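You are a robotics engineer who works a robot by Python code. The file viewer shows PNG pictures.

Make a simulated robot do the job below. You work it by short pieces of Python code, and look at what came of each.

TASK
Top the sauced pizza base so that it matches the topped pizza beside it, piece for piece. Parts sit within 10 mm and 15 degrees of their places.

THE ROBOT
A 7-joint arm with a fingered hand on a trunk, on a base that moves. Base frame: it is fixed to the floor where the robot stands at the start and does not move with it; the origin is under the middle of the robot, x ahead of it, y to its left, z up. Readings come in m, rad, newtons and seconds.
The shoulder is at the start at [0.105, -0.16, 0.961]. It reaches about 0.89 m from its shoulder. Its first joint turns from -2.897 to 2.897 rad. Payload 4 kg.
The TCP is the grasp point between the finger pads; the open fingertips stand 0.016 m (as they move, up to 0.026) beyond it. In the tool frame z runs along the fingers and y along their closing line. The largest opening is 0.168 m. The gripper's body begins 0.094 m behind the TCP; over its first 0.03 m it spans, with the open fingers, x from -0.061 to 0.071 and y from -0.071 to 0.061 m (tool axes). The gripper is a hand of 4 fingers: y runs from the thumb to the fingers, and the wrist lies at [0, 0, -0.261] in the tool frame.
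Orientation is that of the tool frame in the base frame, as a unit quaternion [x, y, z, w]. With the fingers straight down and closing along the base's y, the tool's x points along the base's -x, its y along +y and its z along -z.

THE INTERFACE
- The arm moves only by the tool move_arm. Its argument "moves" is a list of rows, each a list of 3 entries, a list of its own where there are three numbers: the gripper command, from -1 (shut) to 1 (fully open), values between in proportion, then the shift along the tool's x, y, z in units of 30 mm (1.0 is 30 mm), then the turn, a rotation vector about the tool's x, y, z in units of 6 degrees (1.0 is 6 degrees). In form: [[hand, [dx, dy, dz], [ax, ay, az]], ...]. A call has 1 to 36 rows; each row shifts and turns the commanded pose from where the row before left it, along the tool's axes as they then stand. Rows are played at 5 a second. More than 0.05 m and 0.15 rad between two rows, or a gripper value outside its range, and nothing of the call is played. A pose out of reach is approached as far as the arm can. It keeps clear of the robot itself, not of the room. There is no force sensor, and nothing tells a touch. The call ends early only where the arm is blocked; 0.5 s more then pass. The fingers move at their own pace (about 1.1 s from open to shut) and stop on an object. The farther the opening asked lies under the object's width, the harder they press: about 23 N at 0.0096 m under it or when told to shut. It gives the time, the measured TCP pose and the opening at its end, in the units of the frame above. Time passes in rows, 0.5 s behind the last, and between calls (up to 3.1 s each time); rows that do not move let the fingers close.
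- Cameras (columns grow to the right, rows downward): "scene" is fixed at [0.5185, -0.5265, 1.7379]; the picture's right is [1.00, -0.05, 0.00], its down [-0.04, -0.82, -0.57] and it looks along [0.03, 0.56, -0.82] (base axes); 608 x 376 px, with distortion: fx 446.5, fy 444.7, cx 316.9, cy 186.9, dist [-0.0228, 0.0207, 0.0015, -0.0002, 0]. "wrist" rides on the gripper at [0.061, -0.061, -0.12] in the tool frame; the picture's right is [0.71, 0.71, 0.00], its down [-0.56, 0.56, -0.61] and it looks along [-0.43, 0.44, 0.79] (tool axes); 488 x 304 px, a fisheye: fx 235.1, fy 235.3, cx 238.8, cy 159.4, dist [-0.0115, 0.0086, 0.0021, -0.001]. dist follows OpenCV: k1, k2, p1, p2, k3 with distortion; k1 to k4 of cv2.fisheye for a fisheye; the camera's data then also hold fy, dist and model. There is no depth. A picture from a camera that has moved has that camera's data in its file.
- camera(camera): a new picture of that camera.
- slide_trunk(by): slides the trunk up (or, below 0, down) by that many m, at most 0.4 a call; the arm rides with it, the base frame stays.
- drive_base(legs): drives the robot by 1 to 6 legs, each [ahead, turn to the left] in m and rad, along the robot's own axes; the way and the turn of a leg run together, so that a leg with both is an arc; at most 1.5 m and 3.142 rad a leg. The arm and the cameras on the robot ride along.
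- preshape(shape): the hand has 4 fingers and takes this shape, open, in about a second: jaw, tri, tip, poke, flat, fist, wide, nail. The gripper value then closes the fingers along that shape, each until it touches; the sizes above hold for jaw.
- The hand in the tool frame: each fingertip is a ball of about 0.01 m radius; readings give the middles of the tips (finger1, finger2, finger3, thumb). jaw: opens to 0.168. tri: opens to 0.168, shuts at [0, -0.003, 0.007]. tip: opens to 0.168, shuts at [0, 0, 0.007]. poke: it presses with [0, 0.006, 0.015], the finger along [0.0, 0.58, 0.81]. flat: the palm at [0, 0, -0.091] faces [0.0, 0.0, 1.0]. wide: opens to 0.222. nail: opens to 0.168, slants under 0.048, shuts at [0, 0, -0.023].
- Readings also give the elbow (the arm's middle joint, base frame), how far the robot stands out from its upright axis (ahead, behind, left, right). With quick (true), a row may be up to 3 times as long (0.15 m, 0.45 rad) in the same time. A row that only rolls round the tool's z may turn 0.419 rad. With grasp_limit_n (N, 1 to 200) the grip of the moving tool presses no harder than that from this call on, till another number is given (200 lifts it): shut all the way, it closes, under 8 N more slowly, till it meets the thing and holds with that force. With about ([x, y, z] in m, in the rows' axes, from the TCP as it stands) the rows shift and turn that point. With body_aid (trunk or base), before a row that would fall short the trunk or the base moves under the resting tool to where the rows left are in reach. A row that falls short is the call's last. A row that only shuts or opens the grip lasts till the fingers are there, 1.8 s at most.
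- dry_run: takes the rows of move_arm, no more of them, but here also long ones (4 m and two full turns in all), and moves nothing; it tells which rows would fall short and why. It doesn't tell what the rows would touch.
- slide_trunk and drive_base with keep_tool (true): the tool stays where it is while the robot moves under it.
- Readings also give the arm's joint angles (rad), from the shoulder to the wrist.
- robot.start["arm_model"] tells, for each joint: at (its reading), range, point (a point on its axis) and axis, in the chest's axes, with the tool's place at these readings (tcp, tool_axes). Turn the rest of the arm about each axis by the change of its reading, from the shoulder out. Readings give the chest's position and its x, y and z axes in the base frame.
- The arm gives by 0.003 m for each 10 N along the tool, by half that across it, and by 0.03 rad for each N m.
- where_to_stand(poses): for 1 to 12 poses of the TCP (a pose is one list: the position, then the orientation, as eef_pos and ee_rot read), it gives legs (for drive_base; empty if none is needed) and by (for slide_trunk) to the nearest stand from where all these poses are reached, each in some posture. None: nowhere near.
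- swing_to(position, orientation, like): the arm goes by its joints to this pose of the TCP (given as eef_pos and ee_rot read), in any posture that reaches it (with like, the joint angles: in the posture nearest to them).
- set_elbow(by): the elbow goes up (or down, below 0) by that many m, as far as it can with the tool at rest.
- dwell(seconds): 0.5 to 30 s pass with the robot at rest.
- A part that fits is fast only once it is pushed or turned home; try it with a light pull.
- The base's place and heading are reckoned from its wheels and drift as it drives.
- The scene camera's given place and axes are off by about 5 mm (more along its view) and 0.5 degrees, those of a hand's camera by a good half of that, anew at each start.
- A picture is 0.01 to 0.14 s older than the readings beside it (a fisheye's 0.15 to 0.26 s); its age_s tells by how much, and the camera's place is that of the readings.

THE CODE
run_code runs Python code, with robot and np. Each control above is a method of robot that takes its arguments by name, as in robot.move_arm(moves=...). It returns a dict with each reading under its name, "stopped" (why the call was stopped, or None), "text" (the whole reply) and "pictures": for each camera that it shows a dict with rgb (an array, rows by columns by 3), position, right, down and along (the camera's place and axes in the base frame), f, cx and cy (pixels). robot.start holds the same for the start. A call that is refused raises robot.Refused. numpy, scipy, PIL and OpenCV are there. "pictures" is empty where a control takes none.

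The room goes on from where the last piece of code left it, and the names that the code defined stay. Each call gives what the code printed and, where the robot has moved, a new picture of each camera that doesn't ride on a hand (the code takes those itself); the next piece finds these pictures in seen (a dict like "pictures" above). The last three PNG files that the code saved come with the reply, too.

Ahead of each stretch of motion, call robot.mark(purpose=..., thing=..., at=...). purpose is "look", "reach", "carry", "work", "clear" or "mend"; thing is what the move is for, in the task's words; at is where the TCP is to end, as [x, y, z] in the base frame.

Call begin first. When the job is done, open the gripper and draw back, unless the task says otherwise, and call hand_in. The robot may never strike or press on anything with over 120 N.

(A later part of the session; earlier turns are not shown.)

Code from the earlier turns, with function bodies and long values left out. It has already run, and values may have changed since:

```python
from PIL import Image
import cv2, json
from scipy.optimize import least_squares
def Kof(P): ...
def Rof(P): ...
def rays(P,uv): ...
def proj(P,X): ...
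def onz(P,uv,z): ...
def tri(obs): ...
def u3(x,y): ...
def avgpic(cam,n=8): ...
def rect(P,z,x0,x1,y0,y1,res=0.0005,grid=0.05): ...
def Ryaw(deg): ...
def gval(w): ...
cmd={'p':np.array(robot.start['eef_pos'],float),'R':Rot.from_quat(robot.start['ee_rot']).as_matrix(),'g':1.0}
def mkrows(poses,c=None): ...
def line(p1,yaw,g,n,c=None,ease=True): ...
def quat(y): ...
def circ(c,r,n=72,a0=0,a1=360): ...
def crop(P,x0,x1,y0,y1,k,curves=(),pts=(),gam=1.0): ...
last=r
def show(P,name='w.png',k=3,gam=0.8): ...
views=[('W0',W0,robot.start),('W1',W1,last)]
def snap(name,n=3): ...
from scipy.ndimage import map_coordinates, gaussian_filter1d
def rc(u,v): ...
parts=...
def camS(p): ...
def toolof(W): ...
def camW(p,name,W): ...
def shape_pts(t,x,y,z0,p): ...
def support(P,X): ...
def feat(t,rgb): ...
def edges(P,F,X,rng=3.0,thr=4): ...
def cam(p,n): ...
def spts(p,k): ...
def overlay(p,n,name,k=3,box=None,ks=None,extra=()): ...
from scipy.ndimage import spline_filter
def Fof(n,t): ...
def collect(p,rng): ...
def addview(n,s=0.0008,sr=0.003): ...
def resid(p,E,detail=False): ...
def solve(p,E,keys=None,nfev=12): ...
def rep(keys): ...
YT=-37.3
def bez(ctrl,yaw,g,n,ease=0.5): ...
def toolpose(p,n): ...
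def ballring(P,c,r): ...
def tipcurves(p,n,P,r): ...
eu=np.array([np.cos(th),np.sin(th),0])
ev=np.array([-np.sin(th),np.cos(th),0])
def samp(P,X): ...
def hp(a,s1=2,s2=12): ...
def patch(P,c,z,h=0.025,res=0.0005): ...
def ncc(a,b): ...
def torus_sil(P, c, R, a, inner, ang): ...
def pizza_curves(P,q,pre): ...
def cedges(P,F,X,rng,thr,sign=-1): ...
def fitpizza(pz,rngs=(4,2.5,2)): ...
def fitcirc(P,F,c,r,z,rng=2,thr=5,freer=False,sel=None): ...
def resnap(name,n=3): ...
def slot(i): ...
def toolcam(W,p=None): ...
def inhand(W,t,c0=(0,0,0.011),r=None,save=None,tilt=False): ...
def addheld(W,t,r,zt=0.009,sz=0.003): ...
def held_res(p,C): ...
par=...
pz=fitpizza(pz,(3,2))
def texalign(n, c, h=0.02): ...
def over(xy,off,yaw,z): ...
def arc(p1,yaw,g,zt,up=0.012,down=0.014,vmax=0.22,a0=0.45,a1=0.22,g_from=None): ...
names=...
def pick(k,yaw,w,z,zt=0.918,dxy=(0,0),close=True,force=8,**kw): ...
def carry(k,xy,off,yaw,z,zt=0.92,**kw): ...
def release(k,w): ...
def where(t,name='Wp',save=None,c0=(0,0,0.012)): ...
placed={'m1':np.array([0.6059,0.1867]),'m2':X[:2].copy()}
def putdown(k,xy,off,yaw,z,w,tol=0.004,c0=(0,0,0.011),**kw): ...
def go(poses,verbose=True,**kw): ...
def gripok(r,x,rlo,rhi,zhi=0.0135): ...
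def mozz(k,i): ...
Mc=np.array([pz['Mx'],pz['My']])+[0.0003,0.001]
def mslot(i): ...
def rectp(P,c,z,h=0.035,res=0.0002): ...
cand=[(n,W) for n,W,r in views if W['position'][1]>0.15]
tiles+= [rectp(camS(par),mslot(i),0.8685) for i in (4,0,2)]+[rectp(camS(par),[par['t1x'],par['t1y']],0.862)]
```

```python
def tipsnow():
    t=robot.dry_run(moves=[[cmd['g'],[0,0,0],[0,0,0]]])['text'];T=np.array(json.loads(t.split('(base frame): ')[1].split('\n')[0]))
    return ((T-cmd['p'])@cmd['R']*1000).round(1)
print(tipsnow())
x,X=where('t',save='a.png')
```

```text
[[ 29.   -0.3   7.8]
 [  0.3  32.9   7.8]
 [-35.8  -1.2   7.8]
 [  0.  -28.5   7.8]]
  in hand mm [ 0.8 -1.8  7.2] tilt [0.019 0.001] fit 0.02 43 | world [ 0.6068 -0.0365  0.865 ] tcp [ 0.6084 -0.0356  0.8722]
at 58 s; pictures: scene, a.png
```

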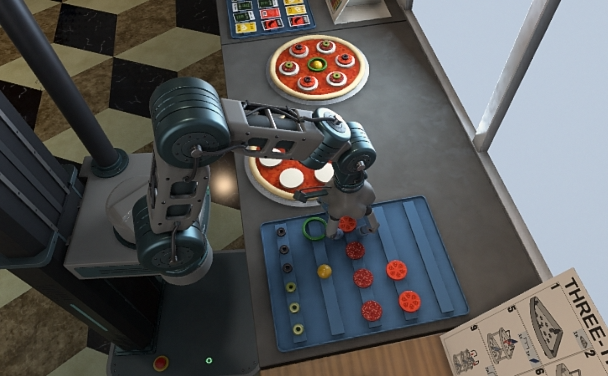

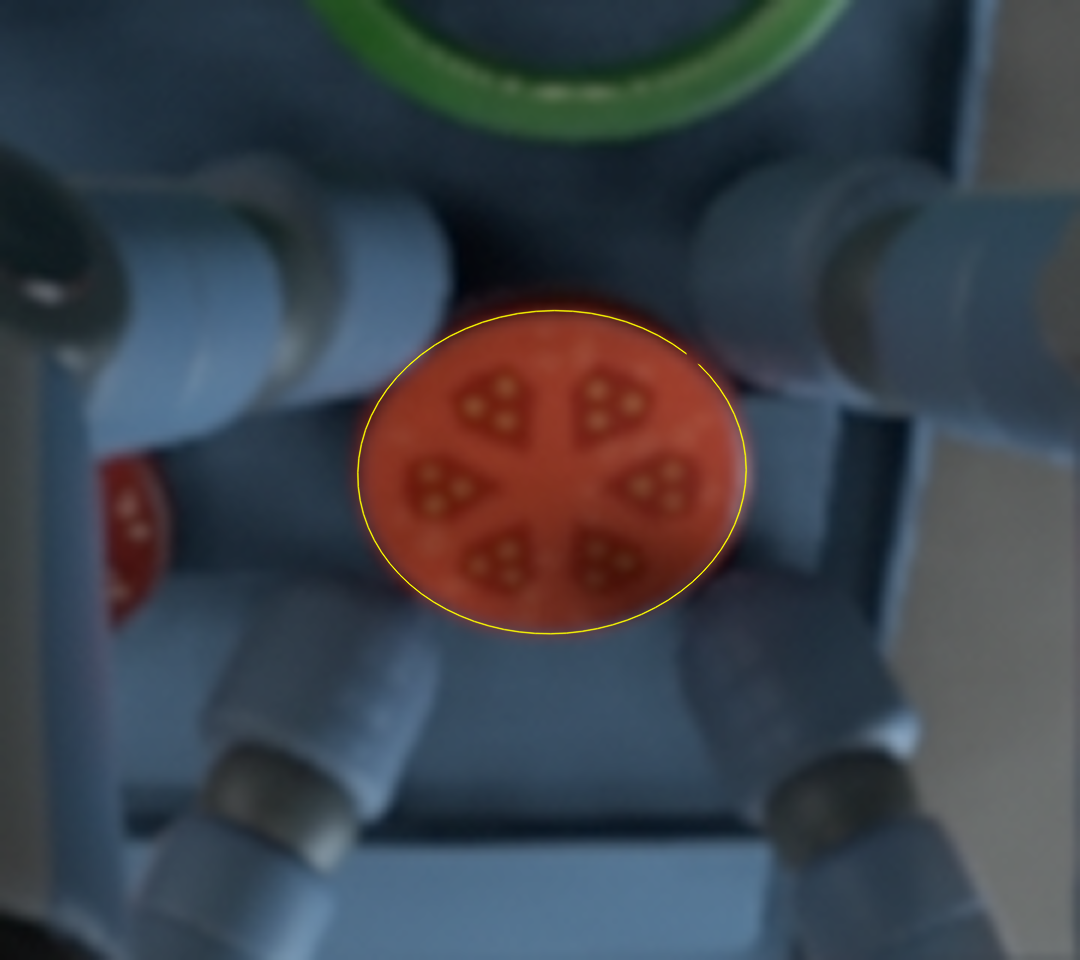

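```python
tgt=cmd['p']+0.003*eu+[0,0,0.001]
robot.mark(purpose='reach',thing='tomato slice',at=tgt.round(4).tolist())
r=go(line(tgt,YT,-1.0,2))
x,X=where('t',save='a.png')
```

```text
t 59.0 stop None pos [0.6098, -0.0371, 0.872] err mm [-1.5 -0.2 -2.8] rot err [ 0.005  -0.0038 -0.0064] open 0.0384
   tips [[0.0243, 0.0001, 0.0047], [-0.0004, 0.029, 0.0048], [-0.0333, 0.0001, 0.0058], [0.0002, -0.0229, 0.0043]] 
   q [0.873, -1.138, 0.251, 1.998, -0.003, 0.888, -0.648] chest z 1.0396
  in hand mm [-2.5  1.7  6. ] tilt [0.038 0.035] fit 0.11 40 | world [ 0.6135 -0.0367  0.8661] tcp [ 0.6104 -0.0365  0.8721]
at 59 s; pictures: scene, a.png
```

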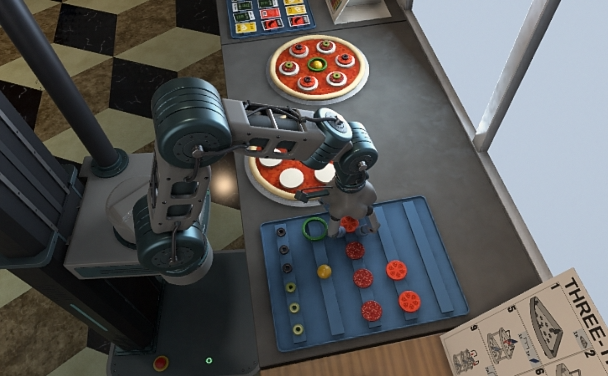

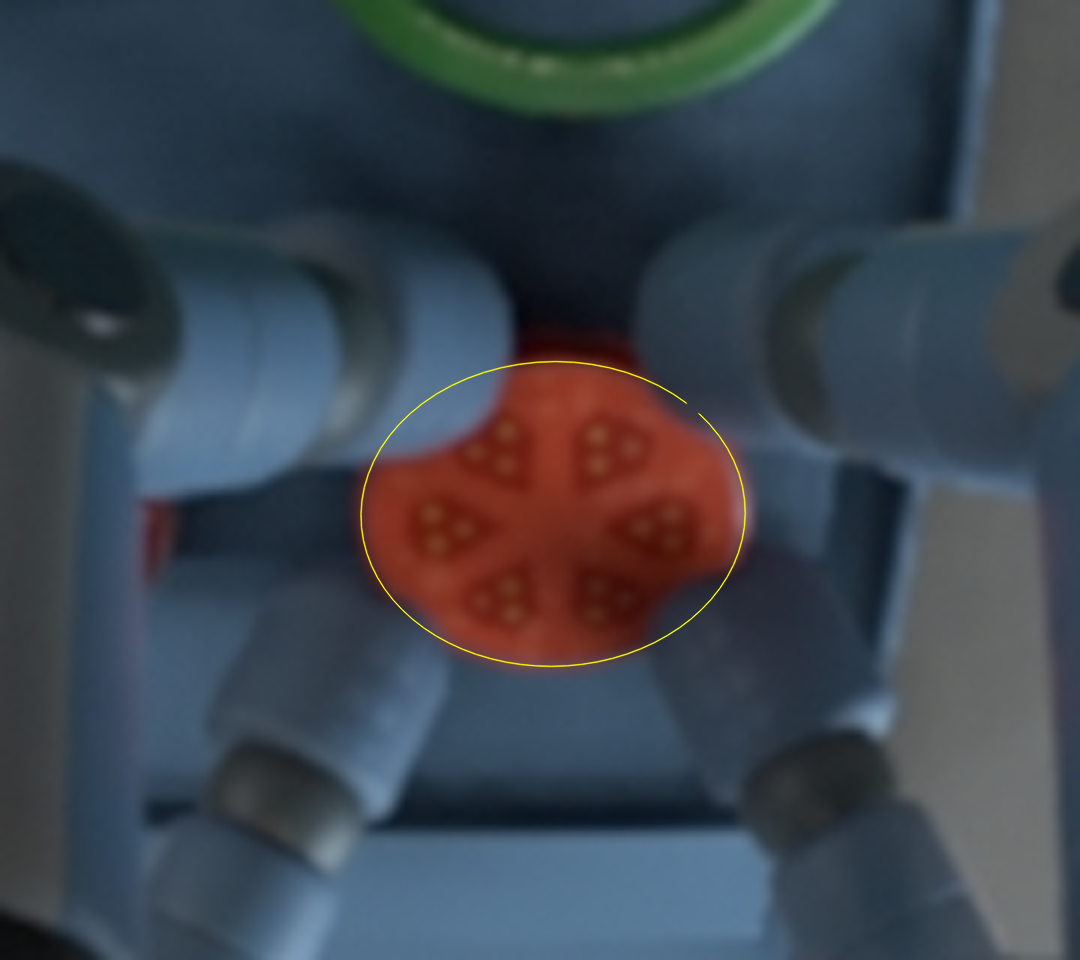

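```python
def tipc(r=None):
    T=np.array((r or last)['fingertips']);return np.array([(T[0,0]+T[2,0])/2,(T[1,1]+T[3,1])/2]),np.array([(T[0,0]-T[2,0])/2,(T[1,1]-T[3,1])/2])
tgt=over(slot(4),(-0.002,0.002),YT,0.896)
robot.mark(purpose='carry',thing='tomato slice',at=[*slot(4).round(4).tolist(),0.884])
r=go(arc(tgt,YT,-1.0,0.92,a0=0.25,down=0.005),grasp_limit_n=5)
print(tipc())
x,X=where('t',save='a.png')
```

```text
t 61.5 stop None pos [0.4886, 0.0959, 0.8964] err mm [-0.5 -0.2  0.4] rot err [ 0.0031 -0.0032 -0.0064] open 0.0375
   tips [[0.025, -0.0003, 0.0057], [-0.0004, 0.029, 0.0048], [-0.0333, 0.0001, 0.0058], [0.0007, -0.0239, 0.0063]] 
   q [0.658, -1.475, -0.042, 2.276, 0.002, 0.902, -0.099] chest z 1.0396
(array([-0.0042,  0.0026]), array([0.0292, 0.0265]))
  in hand mm [-4.3  4.8 10.6] tilt [ 0.114 -0.099] fit 0.33 32 | world [0.4959 0.0981 0.885 ] tcp [0.4895 0.0969 0.8955]
at 61 s; pictures: scene, a.png
```

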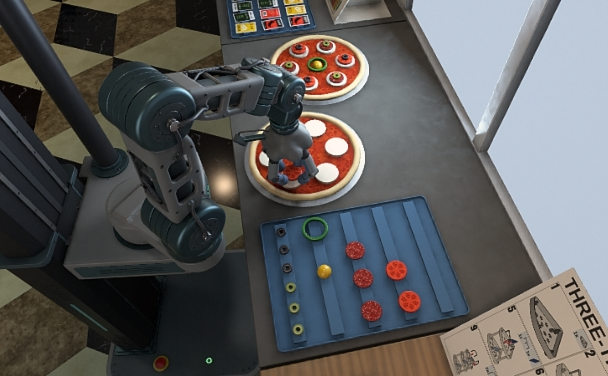

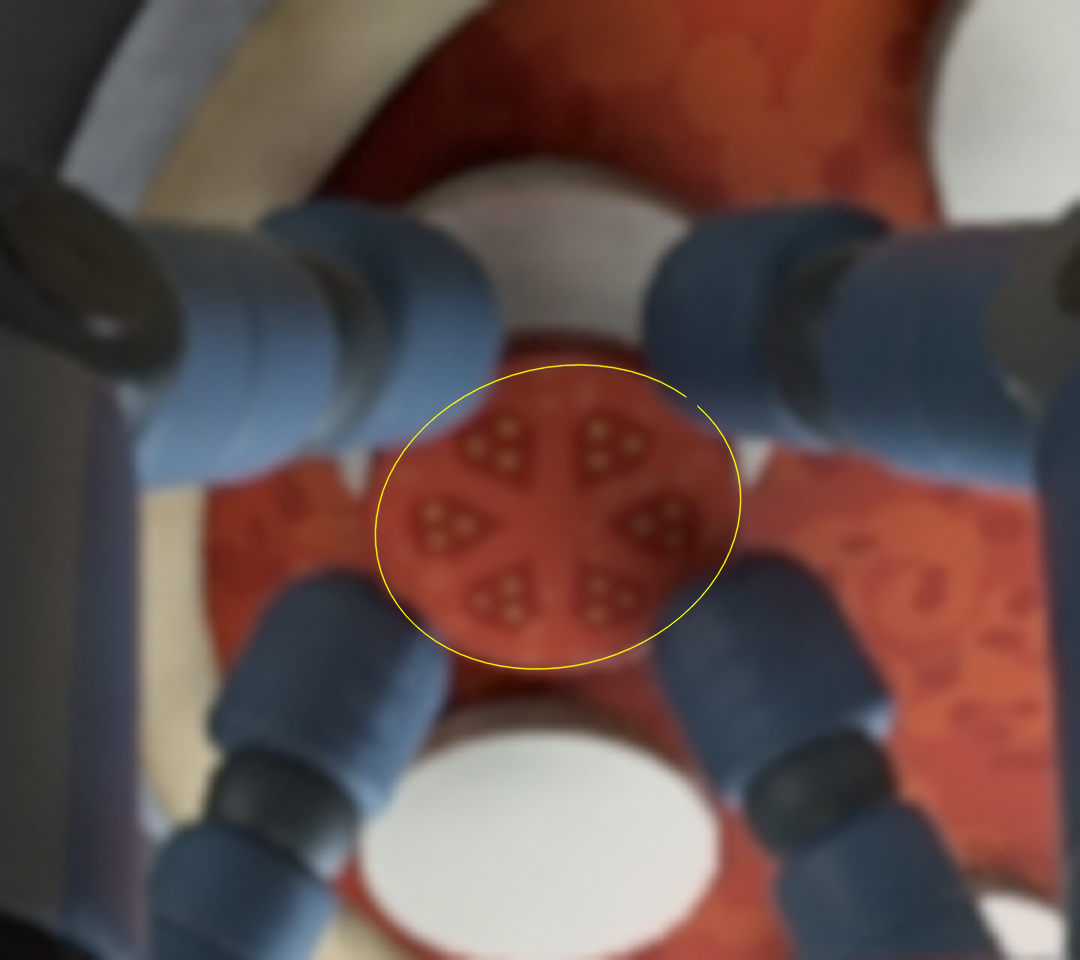

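```python
def lower(k,xy,off,yaw,z,n=2):
    tgt=over(xy,off,yaw,z);robot.mark(purpose='carry',thing=names[parts[k][0]],at=tgt.round(4).tolist())
    return go(line(tgt,yaw,cmd['g'],n))
def cylfit(W,t,c0,h,sign=-1,F=None,save=None,r=None,fixz=None,allang=False):
    """silhouette of a disc in tool axes; returns the top face's centre"""
    P=toolcam(W);F=spline_filter((feat(t,W['rgb']) if F is None else F).astype(float),3,mode='nearest');r=r or par['r'+t];x=np.array(c0,float)
    X=lambda x:np.vstack([circ([x[0],x[1],x[2] if fixz is None else fixz],r,90),circ([x[0],x[1],(x[2] if fixz is None else fixz)+h],r,90)])
    for rng in (7,4,2):
        e=edges(P,F,X(x),rng,2)
        if not allang: e=e[np.isin(e[:,0].astype(int)%6,(0,1,5))]
        f=lambda x:np.r_[support(P,X(x))[0][e[:,0].astype(int)]-e[:,1],(x[2]-c0[2])/0.01]
        s=least_squares(f,x,loss='cauchy',f_scale=0.5,x_scale=0.002);x=s.x
    if fixz is not None: x[2]=fixz
    if save: Image.fromarray(crop(P,150,330,60,220,6,[(X(x),(255,255,0))],gam=0.8)).save(save)
    tp,Rt=toolof(W);Xw=tp+Rt@x
    print('  in hand mm',(x*1000).round(1),'fit',np.median(np.abs(s.fun)).round(2),len(e),'| world',Xw.round(4),'tcp',tp.round(4));return x,Xw
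r=lower('t1',slot(4),(-0.0038,0.003),YT,0.8835)
r=release('t1',0.057)
Wp=resnap('Wp');x,X=cylfit(Wp,'t',(-0.0038,0.003,0.014),0.0055,save='a.png');print((X[:2]-slot(4))*1000);placed['t1']=X[:2]
```

```text
t 62.4 stop None pos [0.4865, 0.0966, 0.8839] err mm [-0.5  0.2  0.4] rot err [ 0.0013 -0.0025 -0.0064] open 0.0377
   tips [[0.025, -0.0003, 0.0057], [-0.0004, 0.029, 0.0048], [-0.0333, 0.0001, 0.0058], [-0.0006, -0.0224, 0.0061]] 
   q [0.654, -1.48, -0.023, 2.3, 0.002, 0.86, -0.093] chest z 1.0398
t 63.7 stop None pos [0.4864, 0.0959, 0.8832] err mm [-0.6 -0.5 -0.3] rot err [ 0.0031 -0.0032 -0.0064] open 0.0565
   tips [[0.0384, 0.0, 0.007], [-0.0001, 0.0381, 0.0077], [-0.0382, 0.0, 0.0055], [0.0003, -0.0374, 0.0073]] 
   q [0.656, -1.48, -0.021, 2.304, 0.002, 0.853, -0.093] chest z 1.0396
  in hand mm [-6.6  5.5 13.8] fit 0.25 8 | world [0.4942 0.0984 0.8676] tcp [0.4856 0.098  0.8813]
[2.3008 1.9327]
at 64 s; pictures: scene, a.png
```

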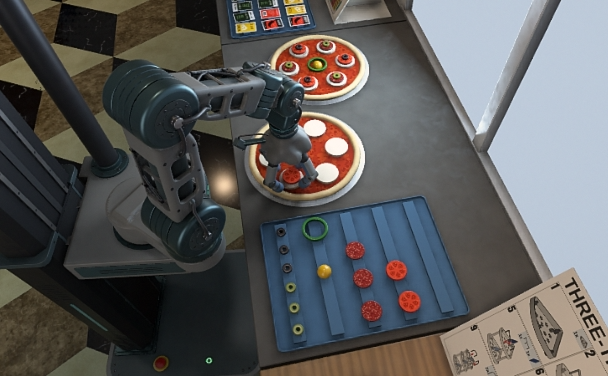

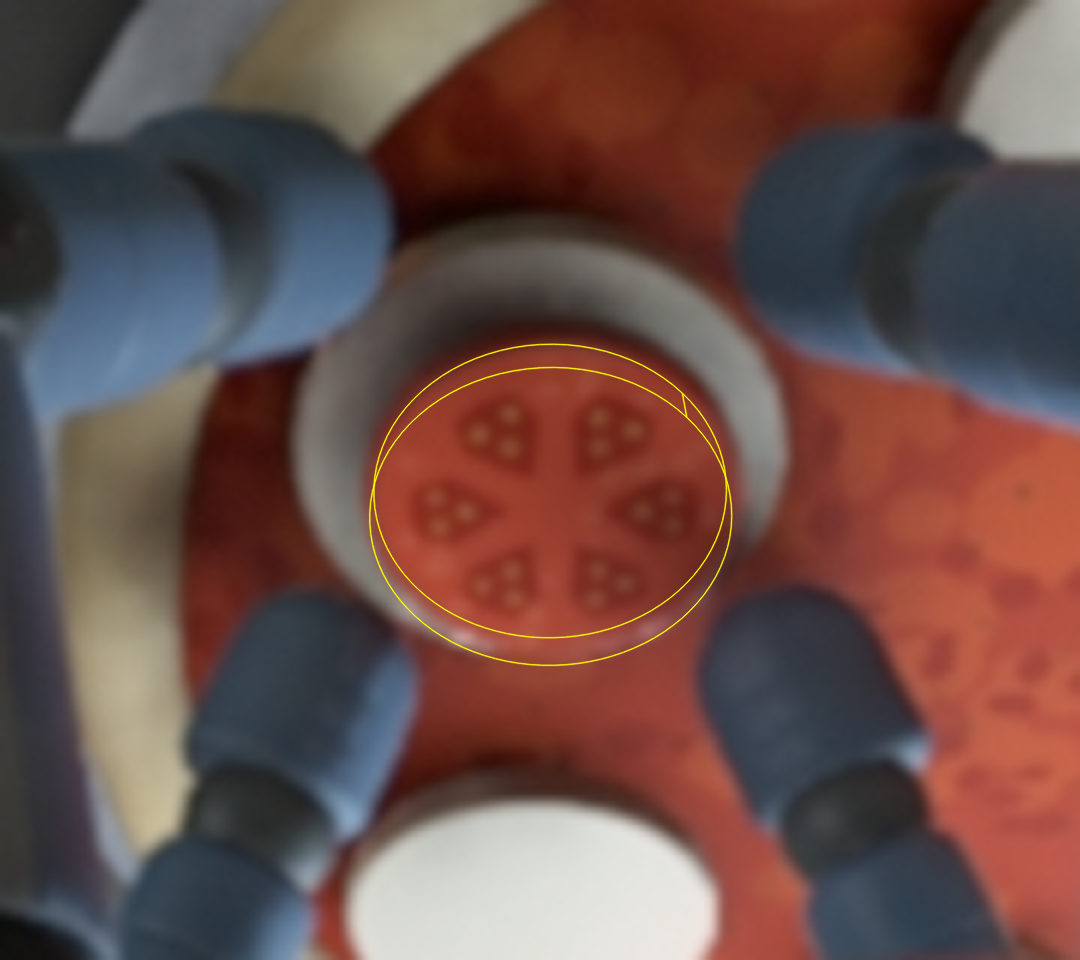

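```python
Sn=avgpic('scene',4);PS=camS(par);PS['rgb']=Sn['rgb']
o=np.array([par['m1x'],par['m1y'],par['zr']])
def uvof(k): d=np.array([par[k+'x'],par[k+'y'],par['zr']])-o;return np.array([d@eu,d@ev])*1000
for k in parts: print(k,uvof(k).round(1),end='; ')
def trayrect(P,u0,u1,v0,v1,res=0.00025):
    U,V=np.meshgrid(np.arange(u0,u1,res),np.arange(v1,v0,-res))
    im=np.clip(255*(np.clip(samp(P,o+U[...,None]*eu+V[...,None]*ev),0,255)/255)**0.8*1.3,0,255).astype(np.uint8).copy()
    for u in np.arange(np.ceil(u0*100)/100,u1,0.01):
        x=int(round((u-u0)/res));cv2.line(im,(x,0),(x,8),(255,255,0),1)
        if round(u*100)%2==0: cv2.putText(im,'%d'%round(u*1000),(x-12,22),0,0.4,(255,255,0))
    return im
Image.fromarray(trayrect(PS,-0.26,0.10,-0.25,0.04)).save('a.png')
print()
for nm,P,vs in (('S',PS,[(-0.235,-0.228),(-0.172,-0.165),(-0.1,-0.09),(-0.04,-0.03)]),('S0',camS(par),[(0.022,0.028)])):
  for v0,v1 in vs:
    us=np.arange(-0.26,0.10,0.00025);U,V=np.meshgrid(us,np.linspace(v0,v1,10))
    pr=samp(P,o+U[...,None]*eu+V[...,None]*ev)[...,2].mean(0);g=gaussian_filter1d(pr,2,order=1)
    out=[]
    for uc in (-0.228,-0.152,-0.076,0,0.076):
        m=np.abs(us-(uc-0.0125))<0.005;a=us[m][np.argmax(g[m])];m=np.abs(us-(uc+0.0125))<0.005;b=us[m][np.argmin(g[m])];out.append('%.1f..%.1f'%(a*1000,b*1000))
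    print(nm,v0,out)
```

```text
noise 1.0804362536141967
m1 [0. 0.]; m2 [  1.9 -72.7]; m3 [76.   0.1]; m4 [ 75.4 -68.6]; m5 [  75.4 -137.1]; m6 [  75.1 -206.7]; t1 [-81.2  -2.6]; t2 [  -1.4 -131.6]; t3 [   4.2 -202.1]; s1 [-75.7 -68.7]; s2 [ -74.9 -134.6]; s3 [ -75.8 -205.5]; k1 [-226.7    7.8]; k2 [-226.9  -36.3]; k3 [-226.7  -80.6]; g1 [-226.5 -124.7]; g2 [-226.6 -168.9]; g3 [-226.6 -213.2]; ring [-151.     0.1]; yel [-151.4 -102.9]; 
S -0.235 ['-239.3..-214.8', '-164.3..-138.8', '-88.8..-66.5', '-13.3..8.5', '62.0..87.0']
S -0.172 ['-235.8..-217.5', '-164.0..-139.0', '-88.3..-63.8', '-13.5..11.7', '62.0..86.7']
S -0.1 ['-239.0..-213.5', '-163.8..-142.3', '-88.5..-67.5', '-13.3..11.7', '62.2..86.7']
S -0.04 ['-240.5..-213.0', '-163.5..-142.8', '-88.5..-63.8', '-13.3..11.5', '61.7..86.7']
S0 0.022 ['-238.3..-213.0', '-167.8..-144.0', '-87.8..-62.5', '-17.3..17.5', '58.7..91.7']
at 64 s; pictures: a.png
```

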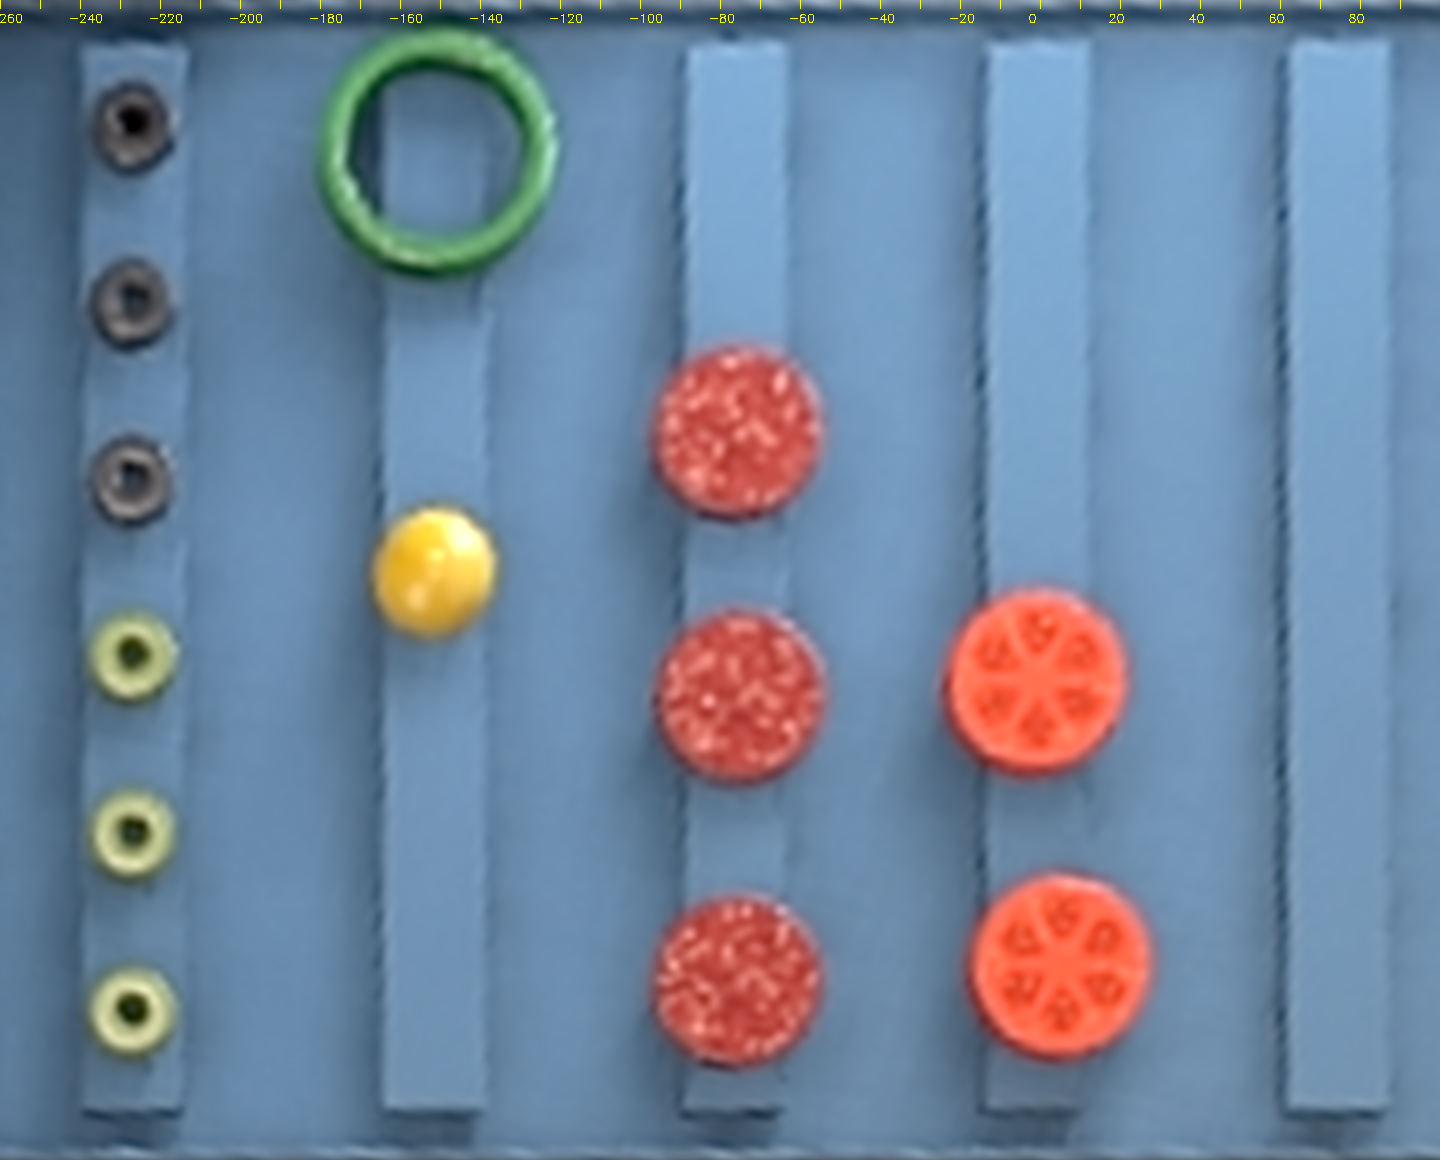

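```python
r=pick('t2',YT,0.056,0.875,dxy=(0.0007*eu)[:2],force=5)
print(tipc());Wp=resnap('Wp');x,X=cylfit(Wp,'t',(0,0,0.011),0.0055,save='a.png')
```

```text
t2 rows 14
t 67.5 stop None pos [0.7061, -0.1541, 0.8737] err mm [ 0.9  0.3 -1.3] rot err [ 0.0031 -0.0032 -0.0064] open 0.0383
   tips [[0.0296, -0.0003, 0.0078], [-0.0002, 0.0303, 0.007], [-0.03, 0.0004, 0.0075], [0.0002, -0.0293, 0.0071]] 
   q [0.873, -0.812, 0.532, 1.569, -0.007, 1.035, -0.972] chest z 1.0397
(array([-0.0002,  0.0005]), array([0.0298, 0.0298]))
  in hand mm [ 1.2 -0.4 10. ] fit 0.14 9 | world [ 0.7041 -0.1532  0.8642] tcp [ 0.7052 -0.1537  0.8741]
at 68 s; pictures: scene, a.png
```

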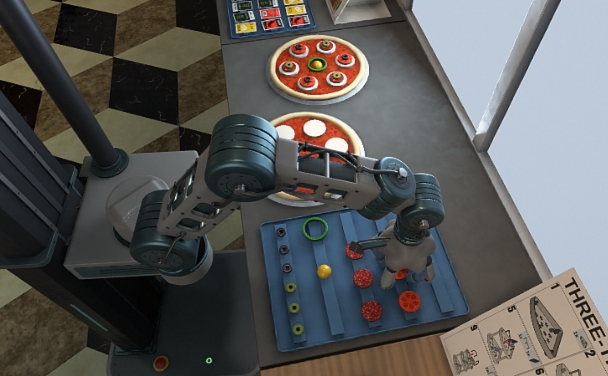

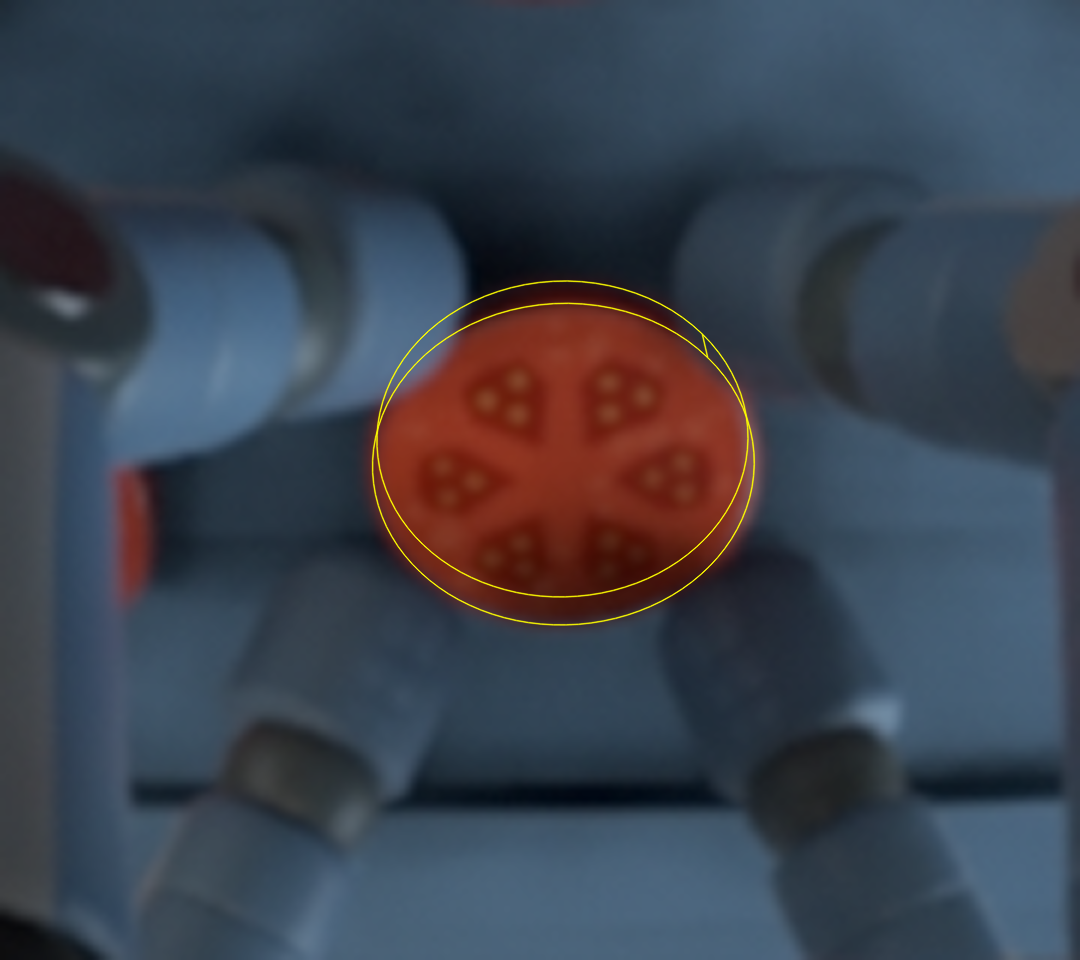

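```python
def onmozz(k,i,off,z,w,h,rlo=0.024):
    t=parts[k][0]
    r=carry(k,slot(i),off,YT,z,zt=0.922,a0=0.3);c,rad=tipc();print('  tips',c,rad)
    if r['stopped'] or rad.mean()<rlo or np.linalg.norm(c-off)>0.003 or abs(r['eef_pos'][2]-z)>0.004:
        W=resnap('Wp');Image.fromarray(crop(W,150,330,60,220,6,gam=0.8)).save('a.png');print('HOLD');return False
    release(k,w);W=resnap('Wp');x,X=cylfit(W,t,(*off,0.0142+0.0055-h),h,save='a.png',allang=True,F=np.clip(np.log(W['rgb'][...,0]+4)-np.log(W['rgb'][...,2]+4),0,0.6)*100)
    placed[k]=X[:2];print('  lies off place mm',((X[:2]-slot(i))*1000).round(1));return True
onmozz('t2',2,np.array([0.0003,0.0002]),0.883,0.052,0.0055)
```

```text
t2 rows 16
t 71.1 stop None pos [0.4705, 0.2386, 0.8853] err mm [-1.9 -0.3  2.3] rot err [ 0.0031 -0.0032 -0.0064] open 0.0391
   tips [[0.0296, -0.0003, 0.0078], [-0.0002, 0.0303, 0.007], [-0.03, 0.0002, 0.006], [-0.0005, -0.0282, 0.0058]] 
   q [0.372, -1.494, 0.192, 2.037, 0.005, 0.909, 0.202] chest z 1.0419
  tips [-0.0002  0.0011] [0.0298 0.0292]
t 72.4 stop None pos [0.4703, 0.2393, 0.8813] err mm [-2.1  0.4 -1.7] rot err [ 0.0031 -0.0032 -0.0064] open 0.0524
   tips [[0.0359, -0.0001, 0.0076], [0.0008, 0.036, 0.0069], [-0.038, -0.0006, 0.0076], [0.0005, -0.0358, 0.007]] 
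   q [0.374, -1.496, 0.195, 2.042, 0.003, 0.901, 0.202] chest z 1.0416
  in hand mm [1.3 1.  8. ] fit 0.2 19 | world [0.4697 0.2407 0.8737] tcp [0.47   0.2391 0.8818]
  lies off place mm [-2.6  1.4]
at 72 s; pictures: scene, a.png
```

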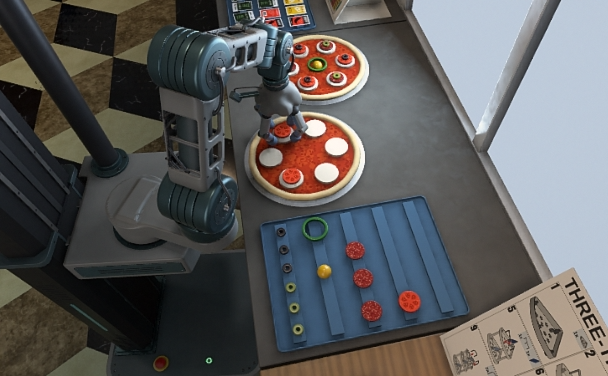

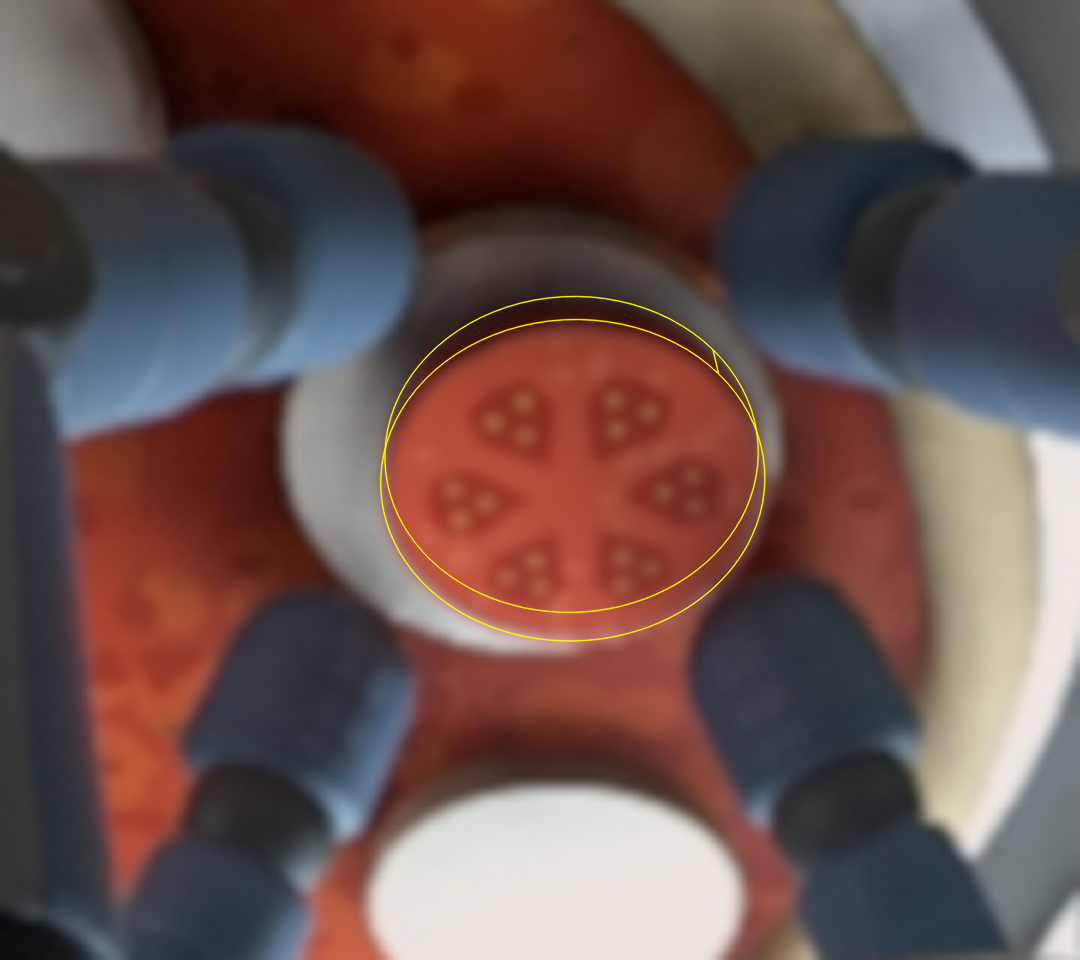

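```python
r=pick('t3',YT,0.060,0.875,dxy=(-0.0045*eu)[:2],force=5)
print(tipc());Wp=resnap('Wp');x,X=cylfit(Wp,'t',(0,0,0.011),0.0055,save='a.png')
ZS=0.857
def survey(save='b.png',tops={},olives={}):
    Sn=avgpic('scene',4);P=camS(par);P['rgb']=Sn['rgb'];im=np.asarray(P['rgb'],float);cs=[]
    Bs=np.array([pz['Bx'],pz['By']]);zs=pz['zs'];out={}
    for i in range(6):
        a=np.radians(7.8+60*i);c0=Bs+0.0832*np.array([np.cos(a),np.sin(a)])
        try:
            c,r,m,n=fitcirc(P,im[...,2],c0,0.0294,zs+0.006,rng=3,thr=15);s='slot %d mozz %s fit %.2f/%d'%(i,((c-c0)*1000).round(1),m,n);cs.append((circ([*c,zs+0.006],r),(0,0,255)));out['m',i]=c-c0
            if i in tops:
                t=tops[i];h={'t':0.0055,'s':0.004}[t];c2=c.copy();F=spline_filter(-im[...,2],3,mode='nearest')
                X=lambda c:np.vstack([circ([*c,zs+0.006],par['r'+t],60),circ([*c,zs+0.006+h],par['r'+t],60)])
                for rng in (3,2,1.5):
                    e=edges(P,F,X(c2),rng,12);q=least_squares(lambda c:support(P,X(c))[0][e[:,0].astype(int)]-e[:,1],c2,loss='cauchy',f_scale=0.4,x_scale=0.002);c2=q.x
                s+=' | %s %s fit %.2f/%d'%(t,((c2-c0)*1000).round(1),np.median(np.abs(q.fun)),len(e));cs.append((X(c2),(0,255,255)));out['t',i]=c2-c0
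            print(s)
        except Exception as ex: print(i,ex)
    Image.fromarray(crop(P,240,375,105,210,10,cs)).save(save);return P,out
_=survey(tops={4:'t',2:'t'})
```

```text
t3 rows 19
t 77.3 stop None pos [0.7138, -0.2257, 0.8724] err mm [-1.3 -1.5 -2.6] rot err [ 0.      0.     -0.0026] open 0.041
   tips [[0.0292, -0.0003, 0.0077], [0.0003, 0.029, 0.0064], [-0.0306, -0.0002, 0.0074], [0.0005, -0.0287, 0.0061]] 
   q [0.895, -0.684, 0.607, 1.445, 0.0, 1.087, -1.129] chest z 1.0404
(array([-0.0007,  0.0002]), array([0.0299, 0.0289]))
  in hand mm [ 0.9 -0.7  8.9] fit 0.12 9 | world [ 0.7118 -0.2269  0.8624] tcp [ 0.7129 -0.2268  0.8713]
noise 1.0821676035554997
slot 0 mozz [0.3 1.8] fit 0.01/72
slot 1 mozz [0.2 1.6] fit 0.00/72
slot 2 mozz [-0.4 -0.2] fit 0.24/71 | t [-1.6  4.4] fit 0.09/18
slot 3 mozz [8.4 6.3] fit 0.93/47
slot 4 mozz [  2.1 -13. ] fit 0.46/30 | t [  6.7 -14.9] fit 0.00/2
slot 5 mozz [ 0.7 -1.4] fit 0.23/66
at 77 s; pictures: scene, a.png, b.png
```

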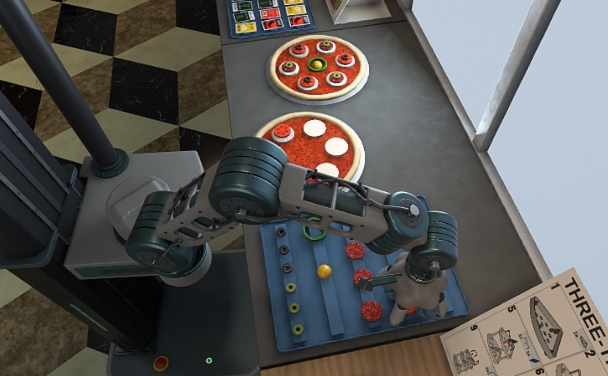

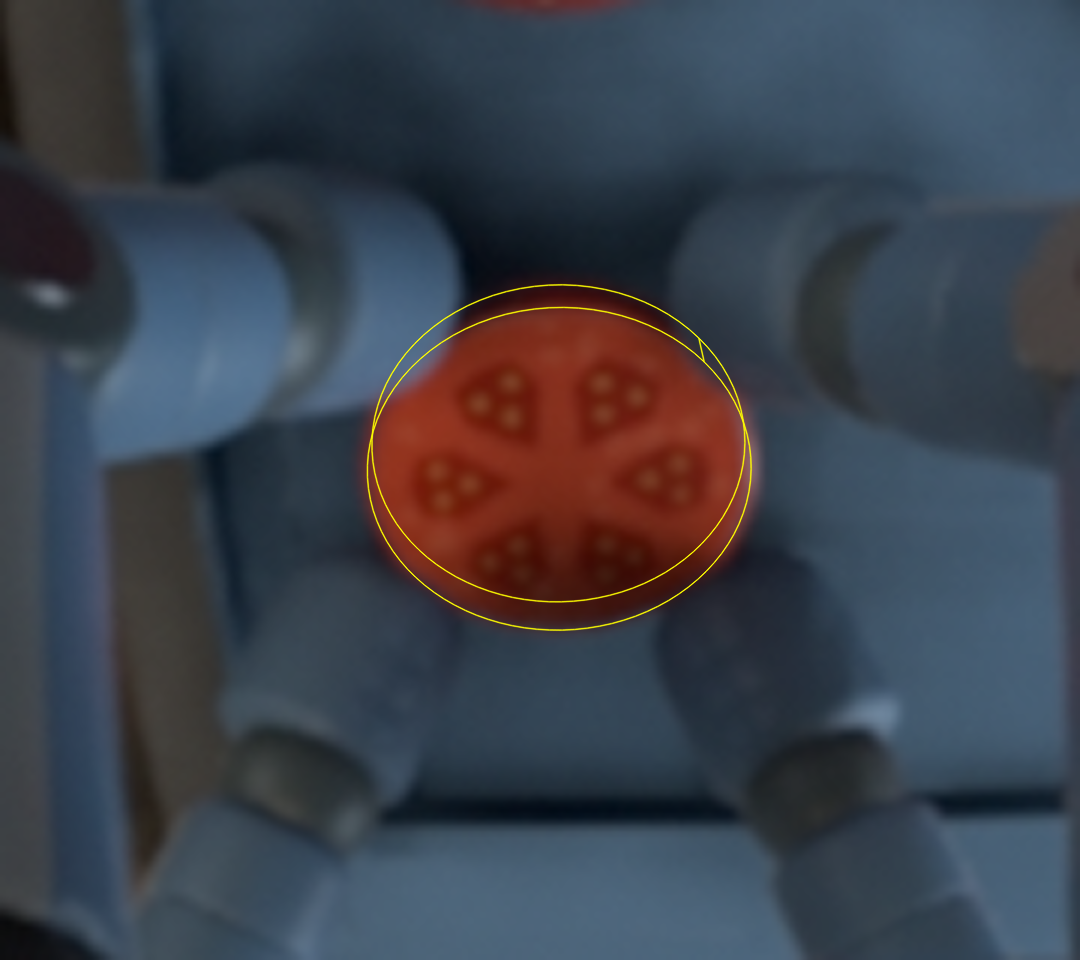

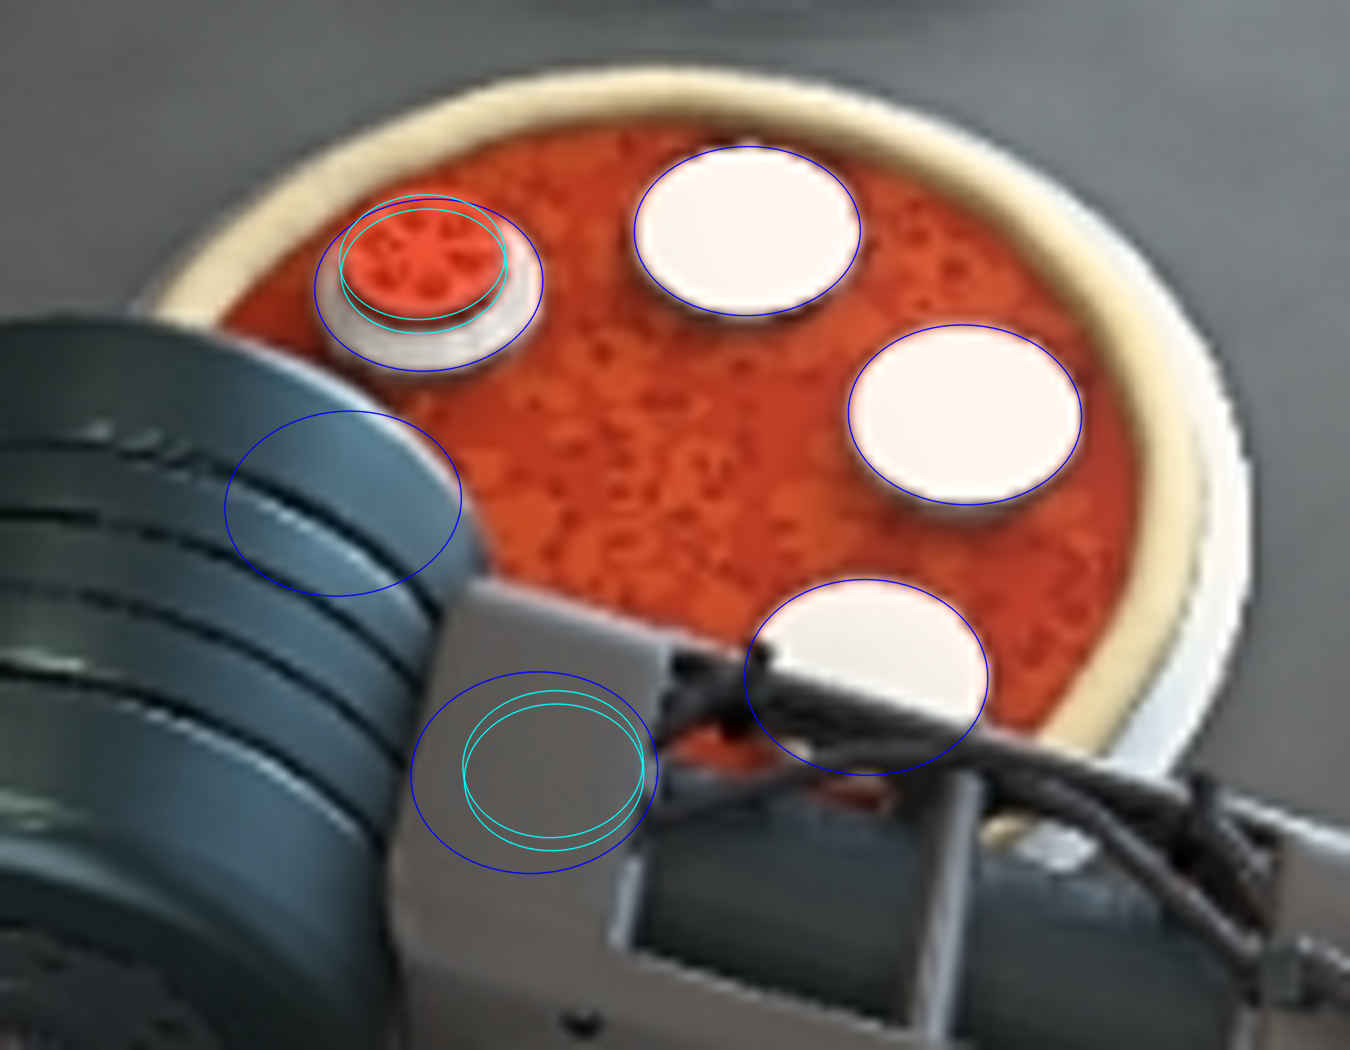

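```python
onmozz('t3',0,np.array([0.0003,0.0005]),0.8852,0.052,0.0055)
```

```text
t3 rows 15
t 80.7 stop None pos [0.6048, 0.1841, 0.8847] err mm [-0.9 -0.1 -0.5] rot err [-0.0019  0.0006 -0.0026] open 0.0413
   tips [[0.0292, -0.0003, 0.0077], [0.0003, 0.029, 0.0064], [-0.0306, -0.0002, 0.0074], [0.0005, -0.0287, 0.0061]] 
   q [0.468, -1.206, 0.37, 1.778, 0.002, 0.993, -0.182] chest z 1.0404
  tips [-0.0007  0.0002] [0.0299 0.0289]
t 81.8 stop None pos [0.605, 0.184, 0.8852] err mm [-0.7 -0.2  0. ] rot err [ 0.      0.     -0.0026] open 0.0503
   tips [[0.0344, 0.0, 0.0069], [-0.0006, 0.0349, 0.0074], [-0.0342, -0.0004, 0.0071], [-0.0004, -0.0354, 0.0059]] 
   q [0.468, -1.206, 0.37, 1.778, 0.002, 0.993, -0.182] chest z 1.0404
  in hand mm [ 1.  -1.3 11.1] fit 0.36 22 | world [0.6044 0.1849 0.8734] tcp [0.606  0.1854 0.8844]
  lies off place mm [-1.4  0.1]
at 82 s; pictures: scene, a.png
```

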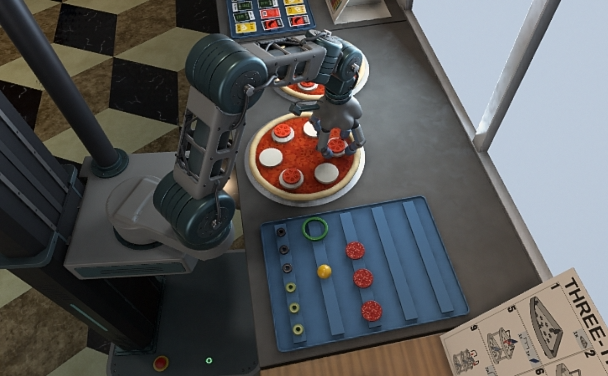

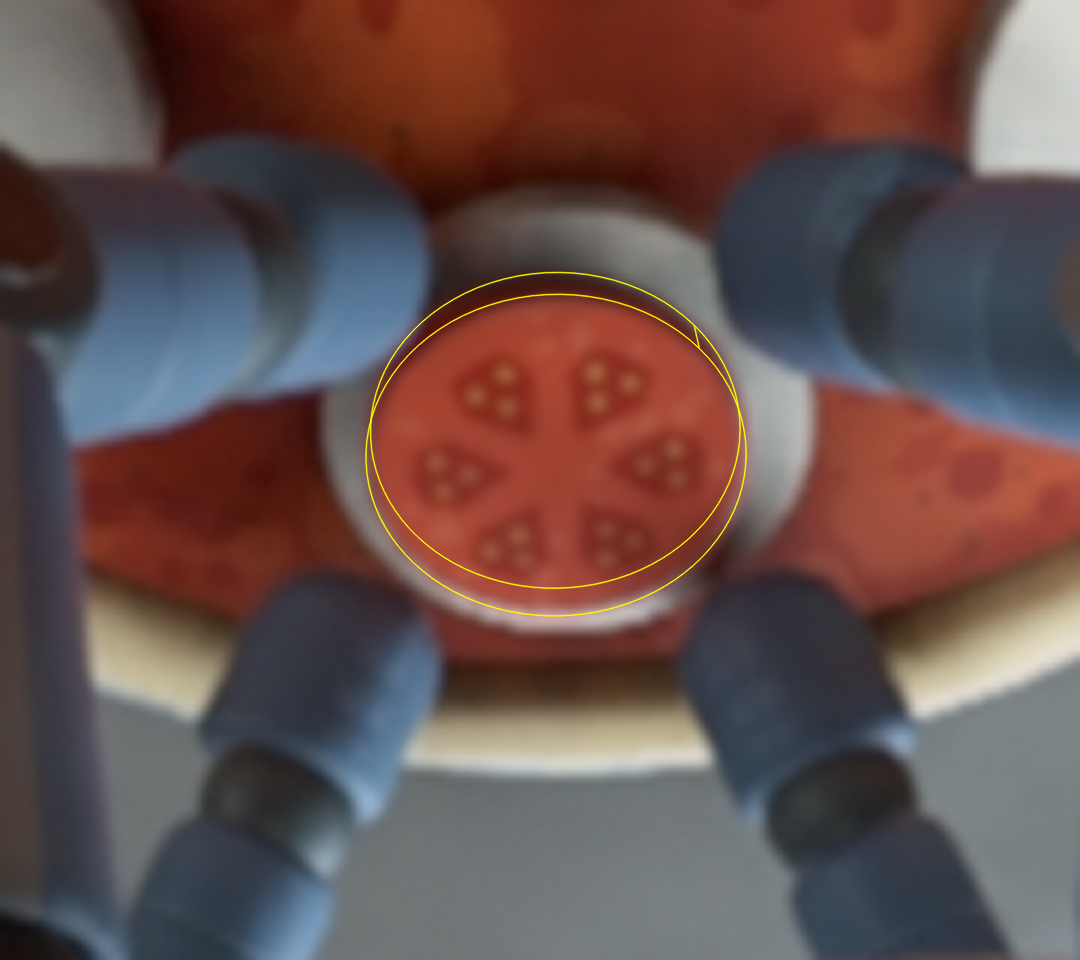

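```python
r=pick('s1',YT,0.054,0.8752,force=5,zt=0.922)
print(tipc());Wp=resnap('Wp');x,X=cylfit(Wp,'s',(0,0,0.0125),0.004,save='a.png')
```

```text
s1 rows 13
t 85.6 stop None pos [0.6223, -0.1037, 0.8751] err mm [-0.2 -1.6 -0.1] rot err [ 0.0013 -0.0025 -0.0026] open 0.0363
   tips [[0.0265, -0.0002, 0.0059], [-0.0006, 0.0281, 0.0057], [-0.0262, -0.0001, 0.0056], [-0.0003, -0.0252, 0.0061]] 
   q [0.965, -1.065, 0.295, 1.93, 0.002, 0.915, -0.82] chest z 1.0408
(array([0.0001, 0.0014]), array([0.0263, 0.0267]))
  in hand mm [-0.4  1.9 16.5] fit 0.22 9 | world [ 0.624  -0.101   0.8581] tcp [ 0.6225 -0.1023  0.8746]
at 86 s; pictures: scene, a.png
```

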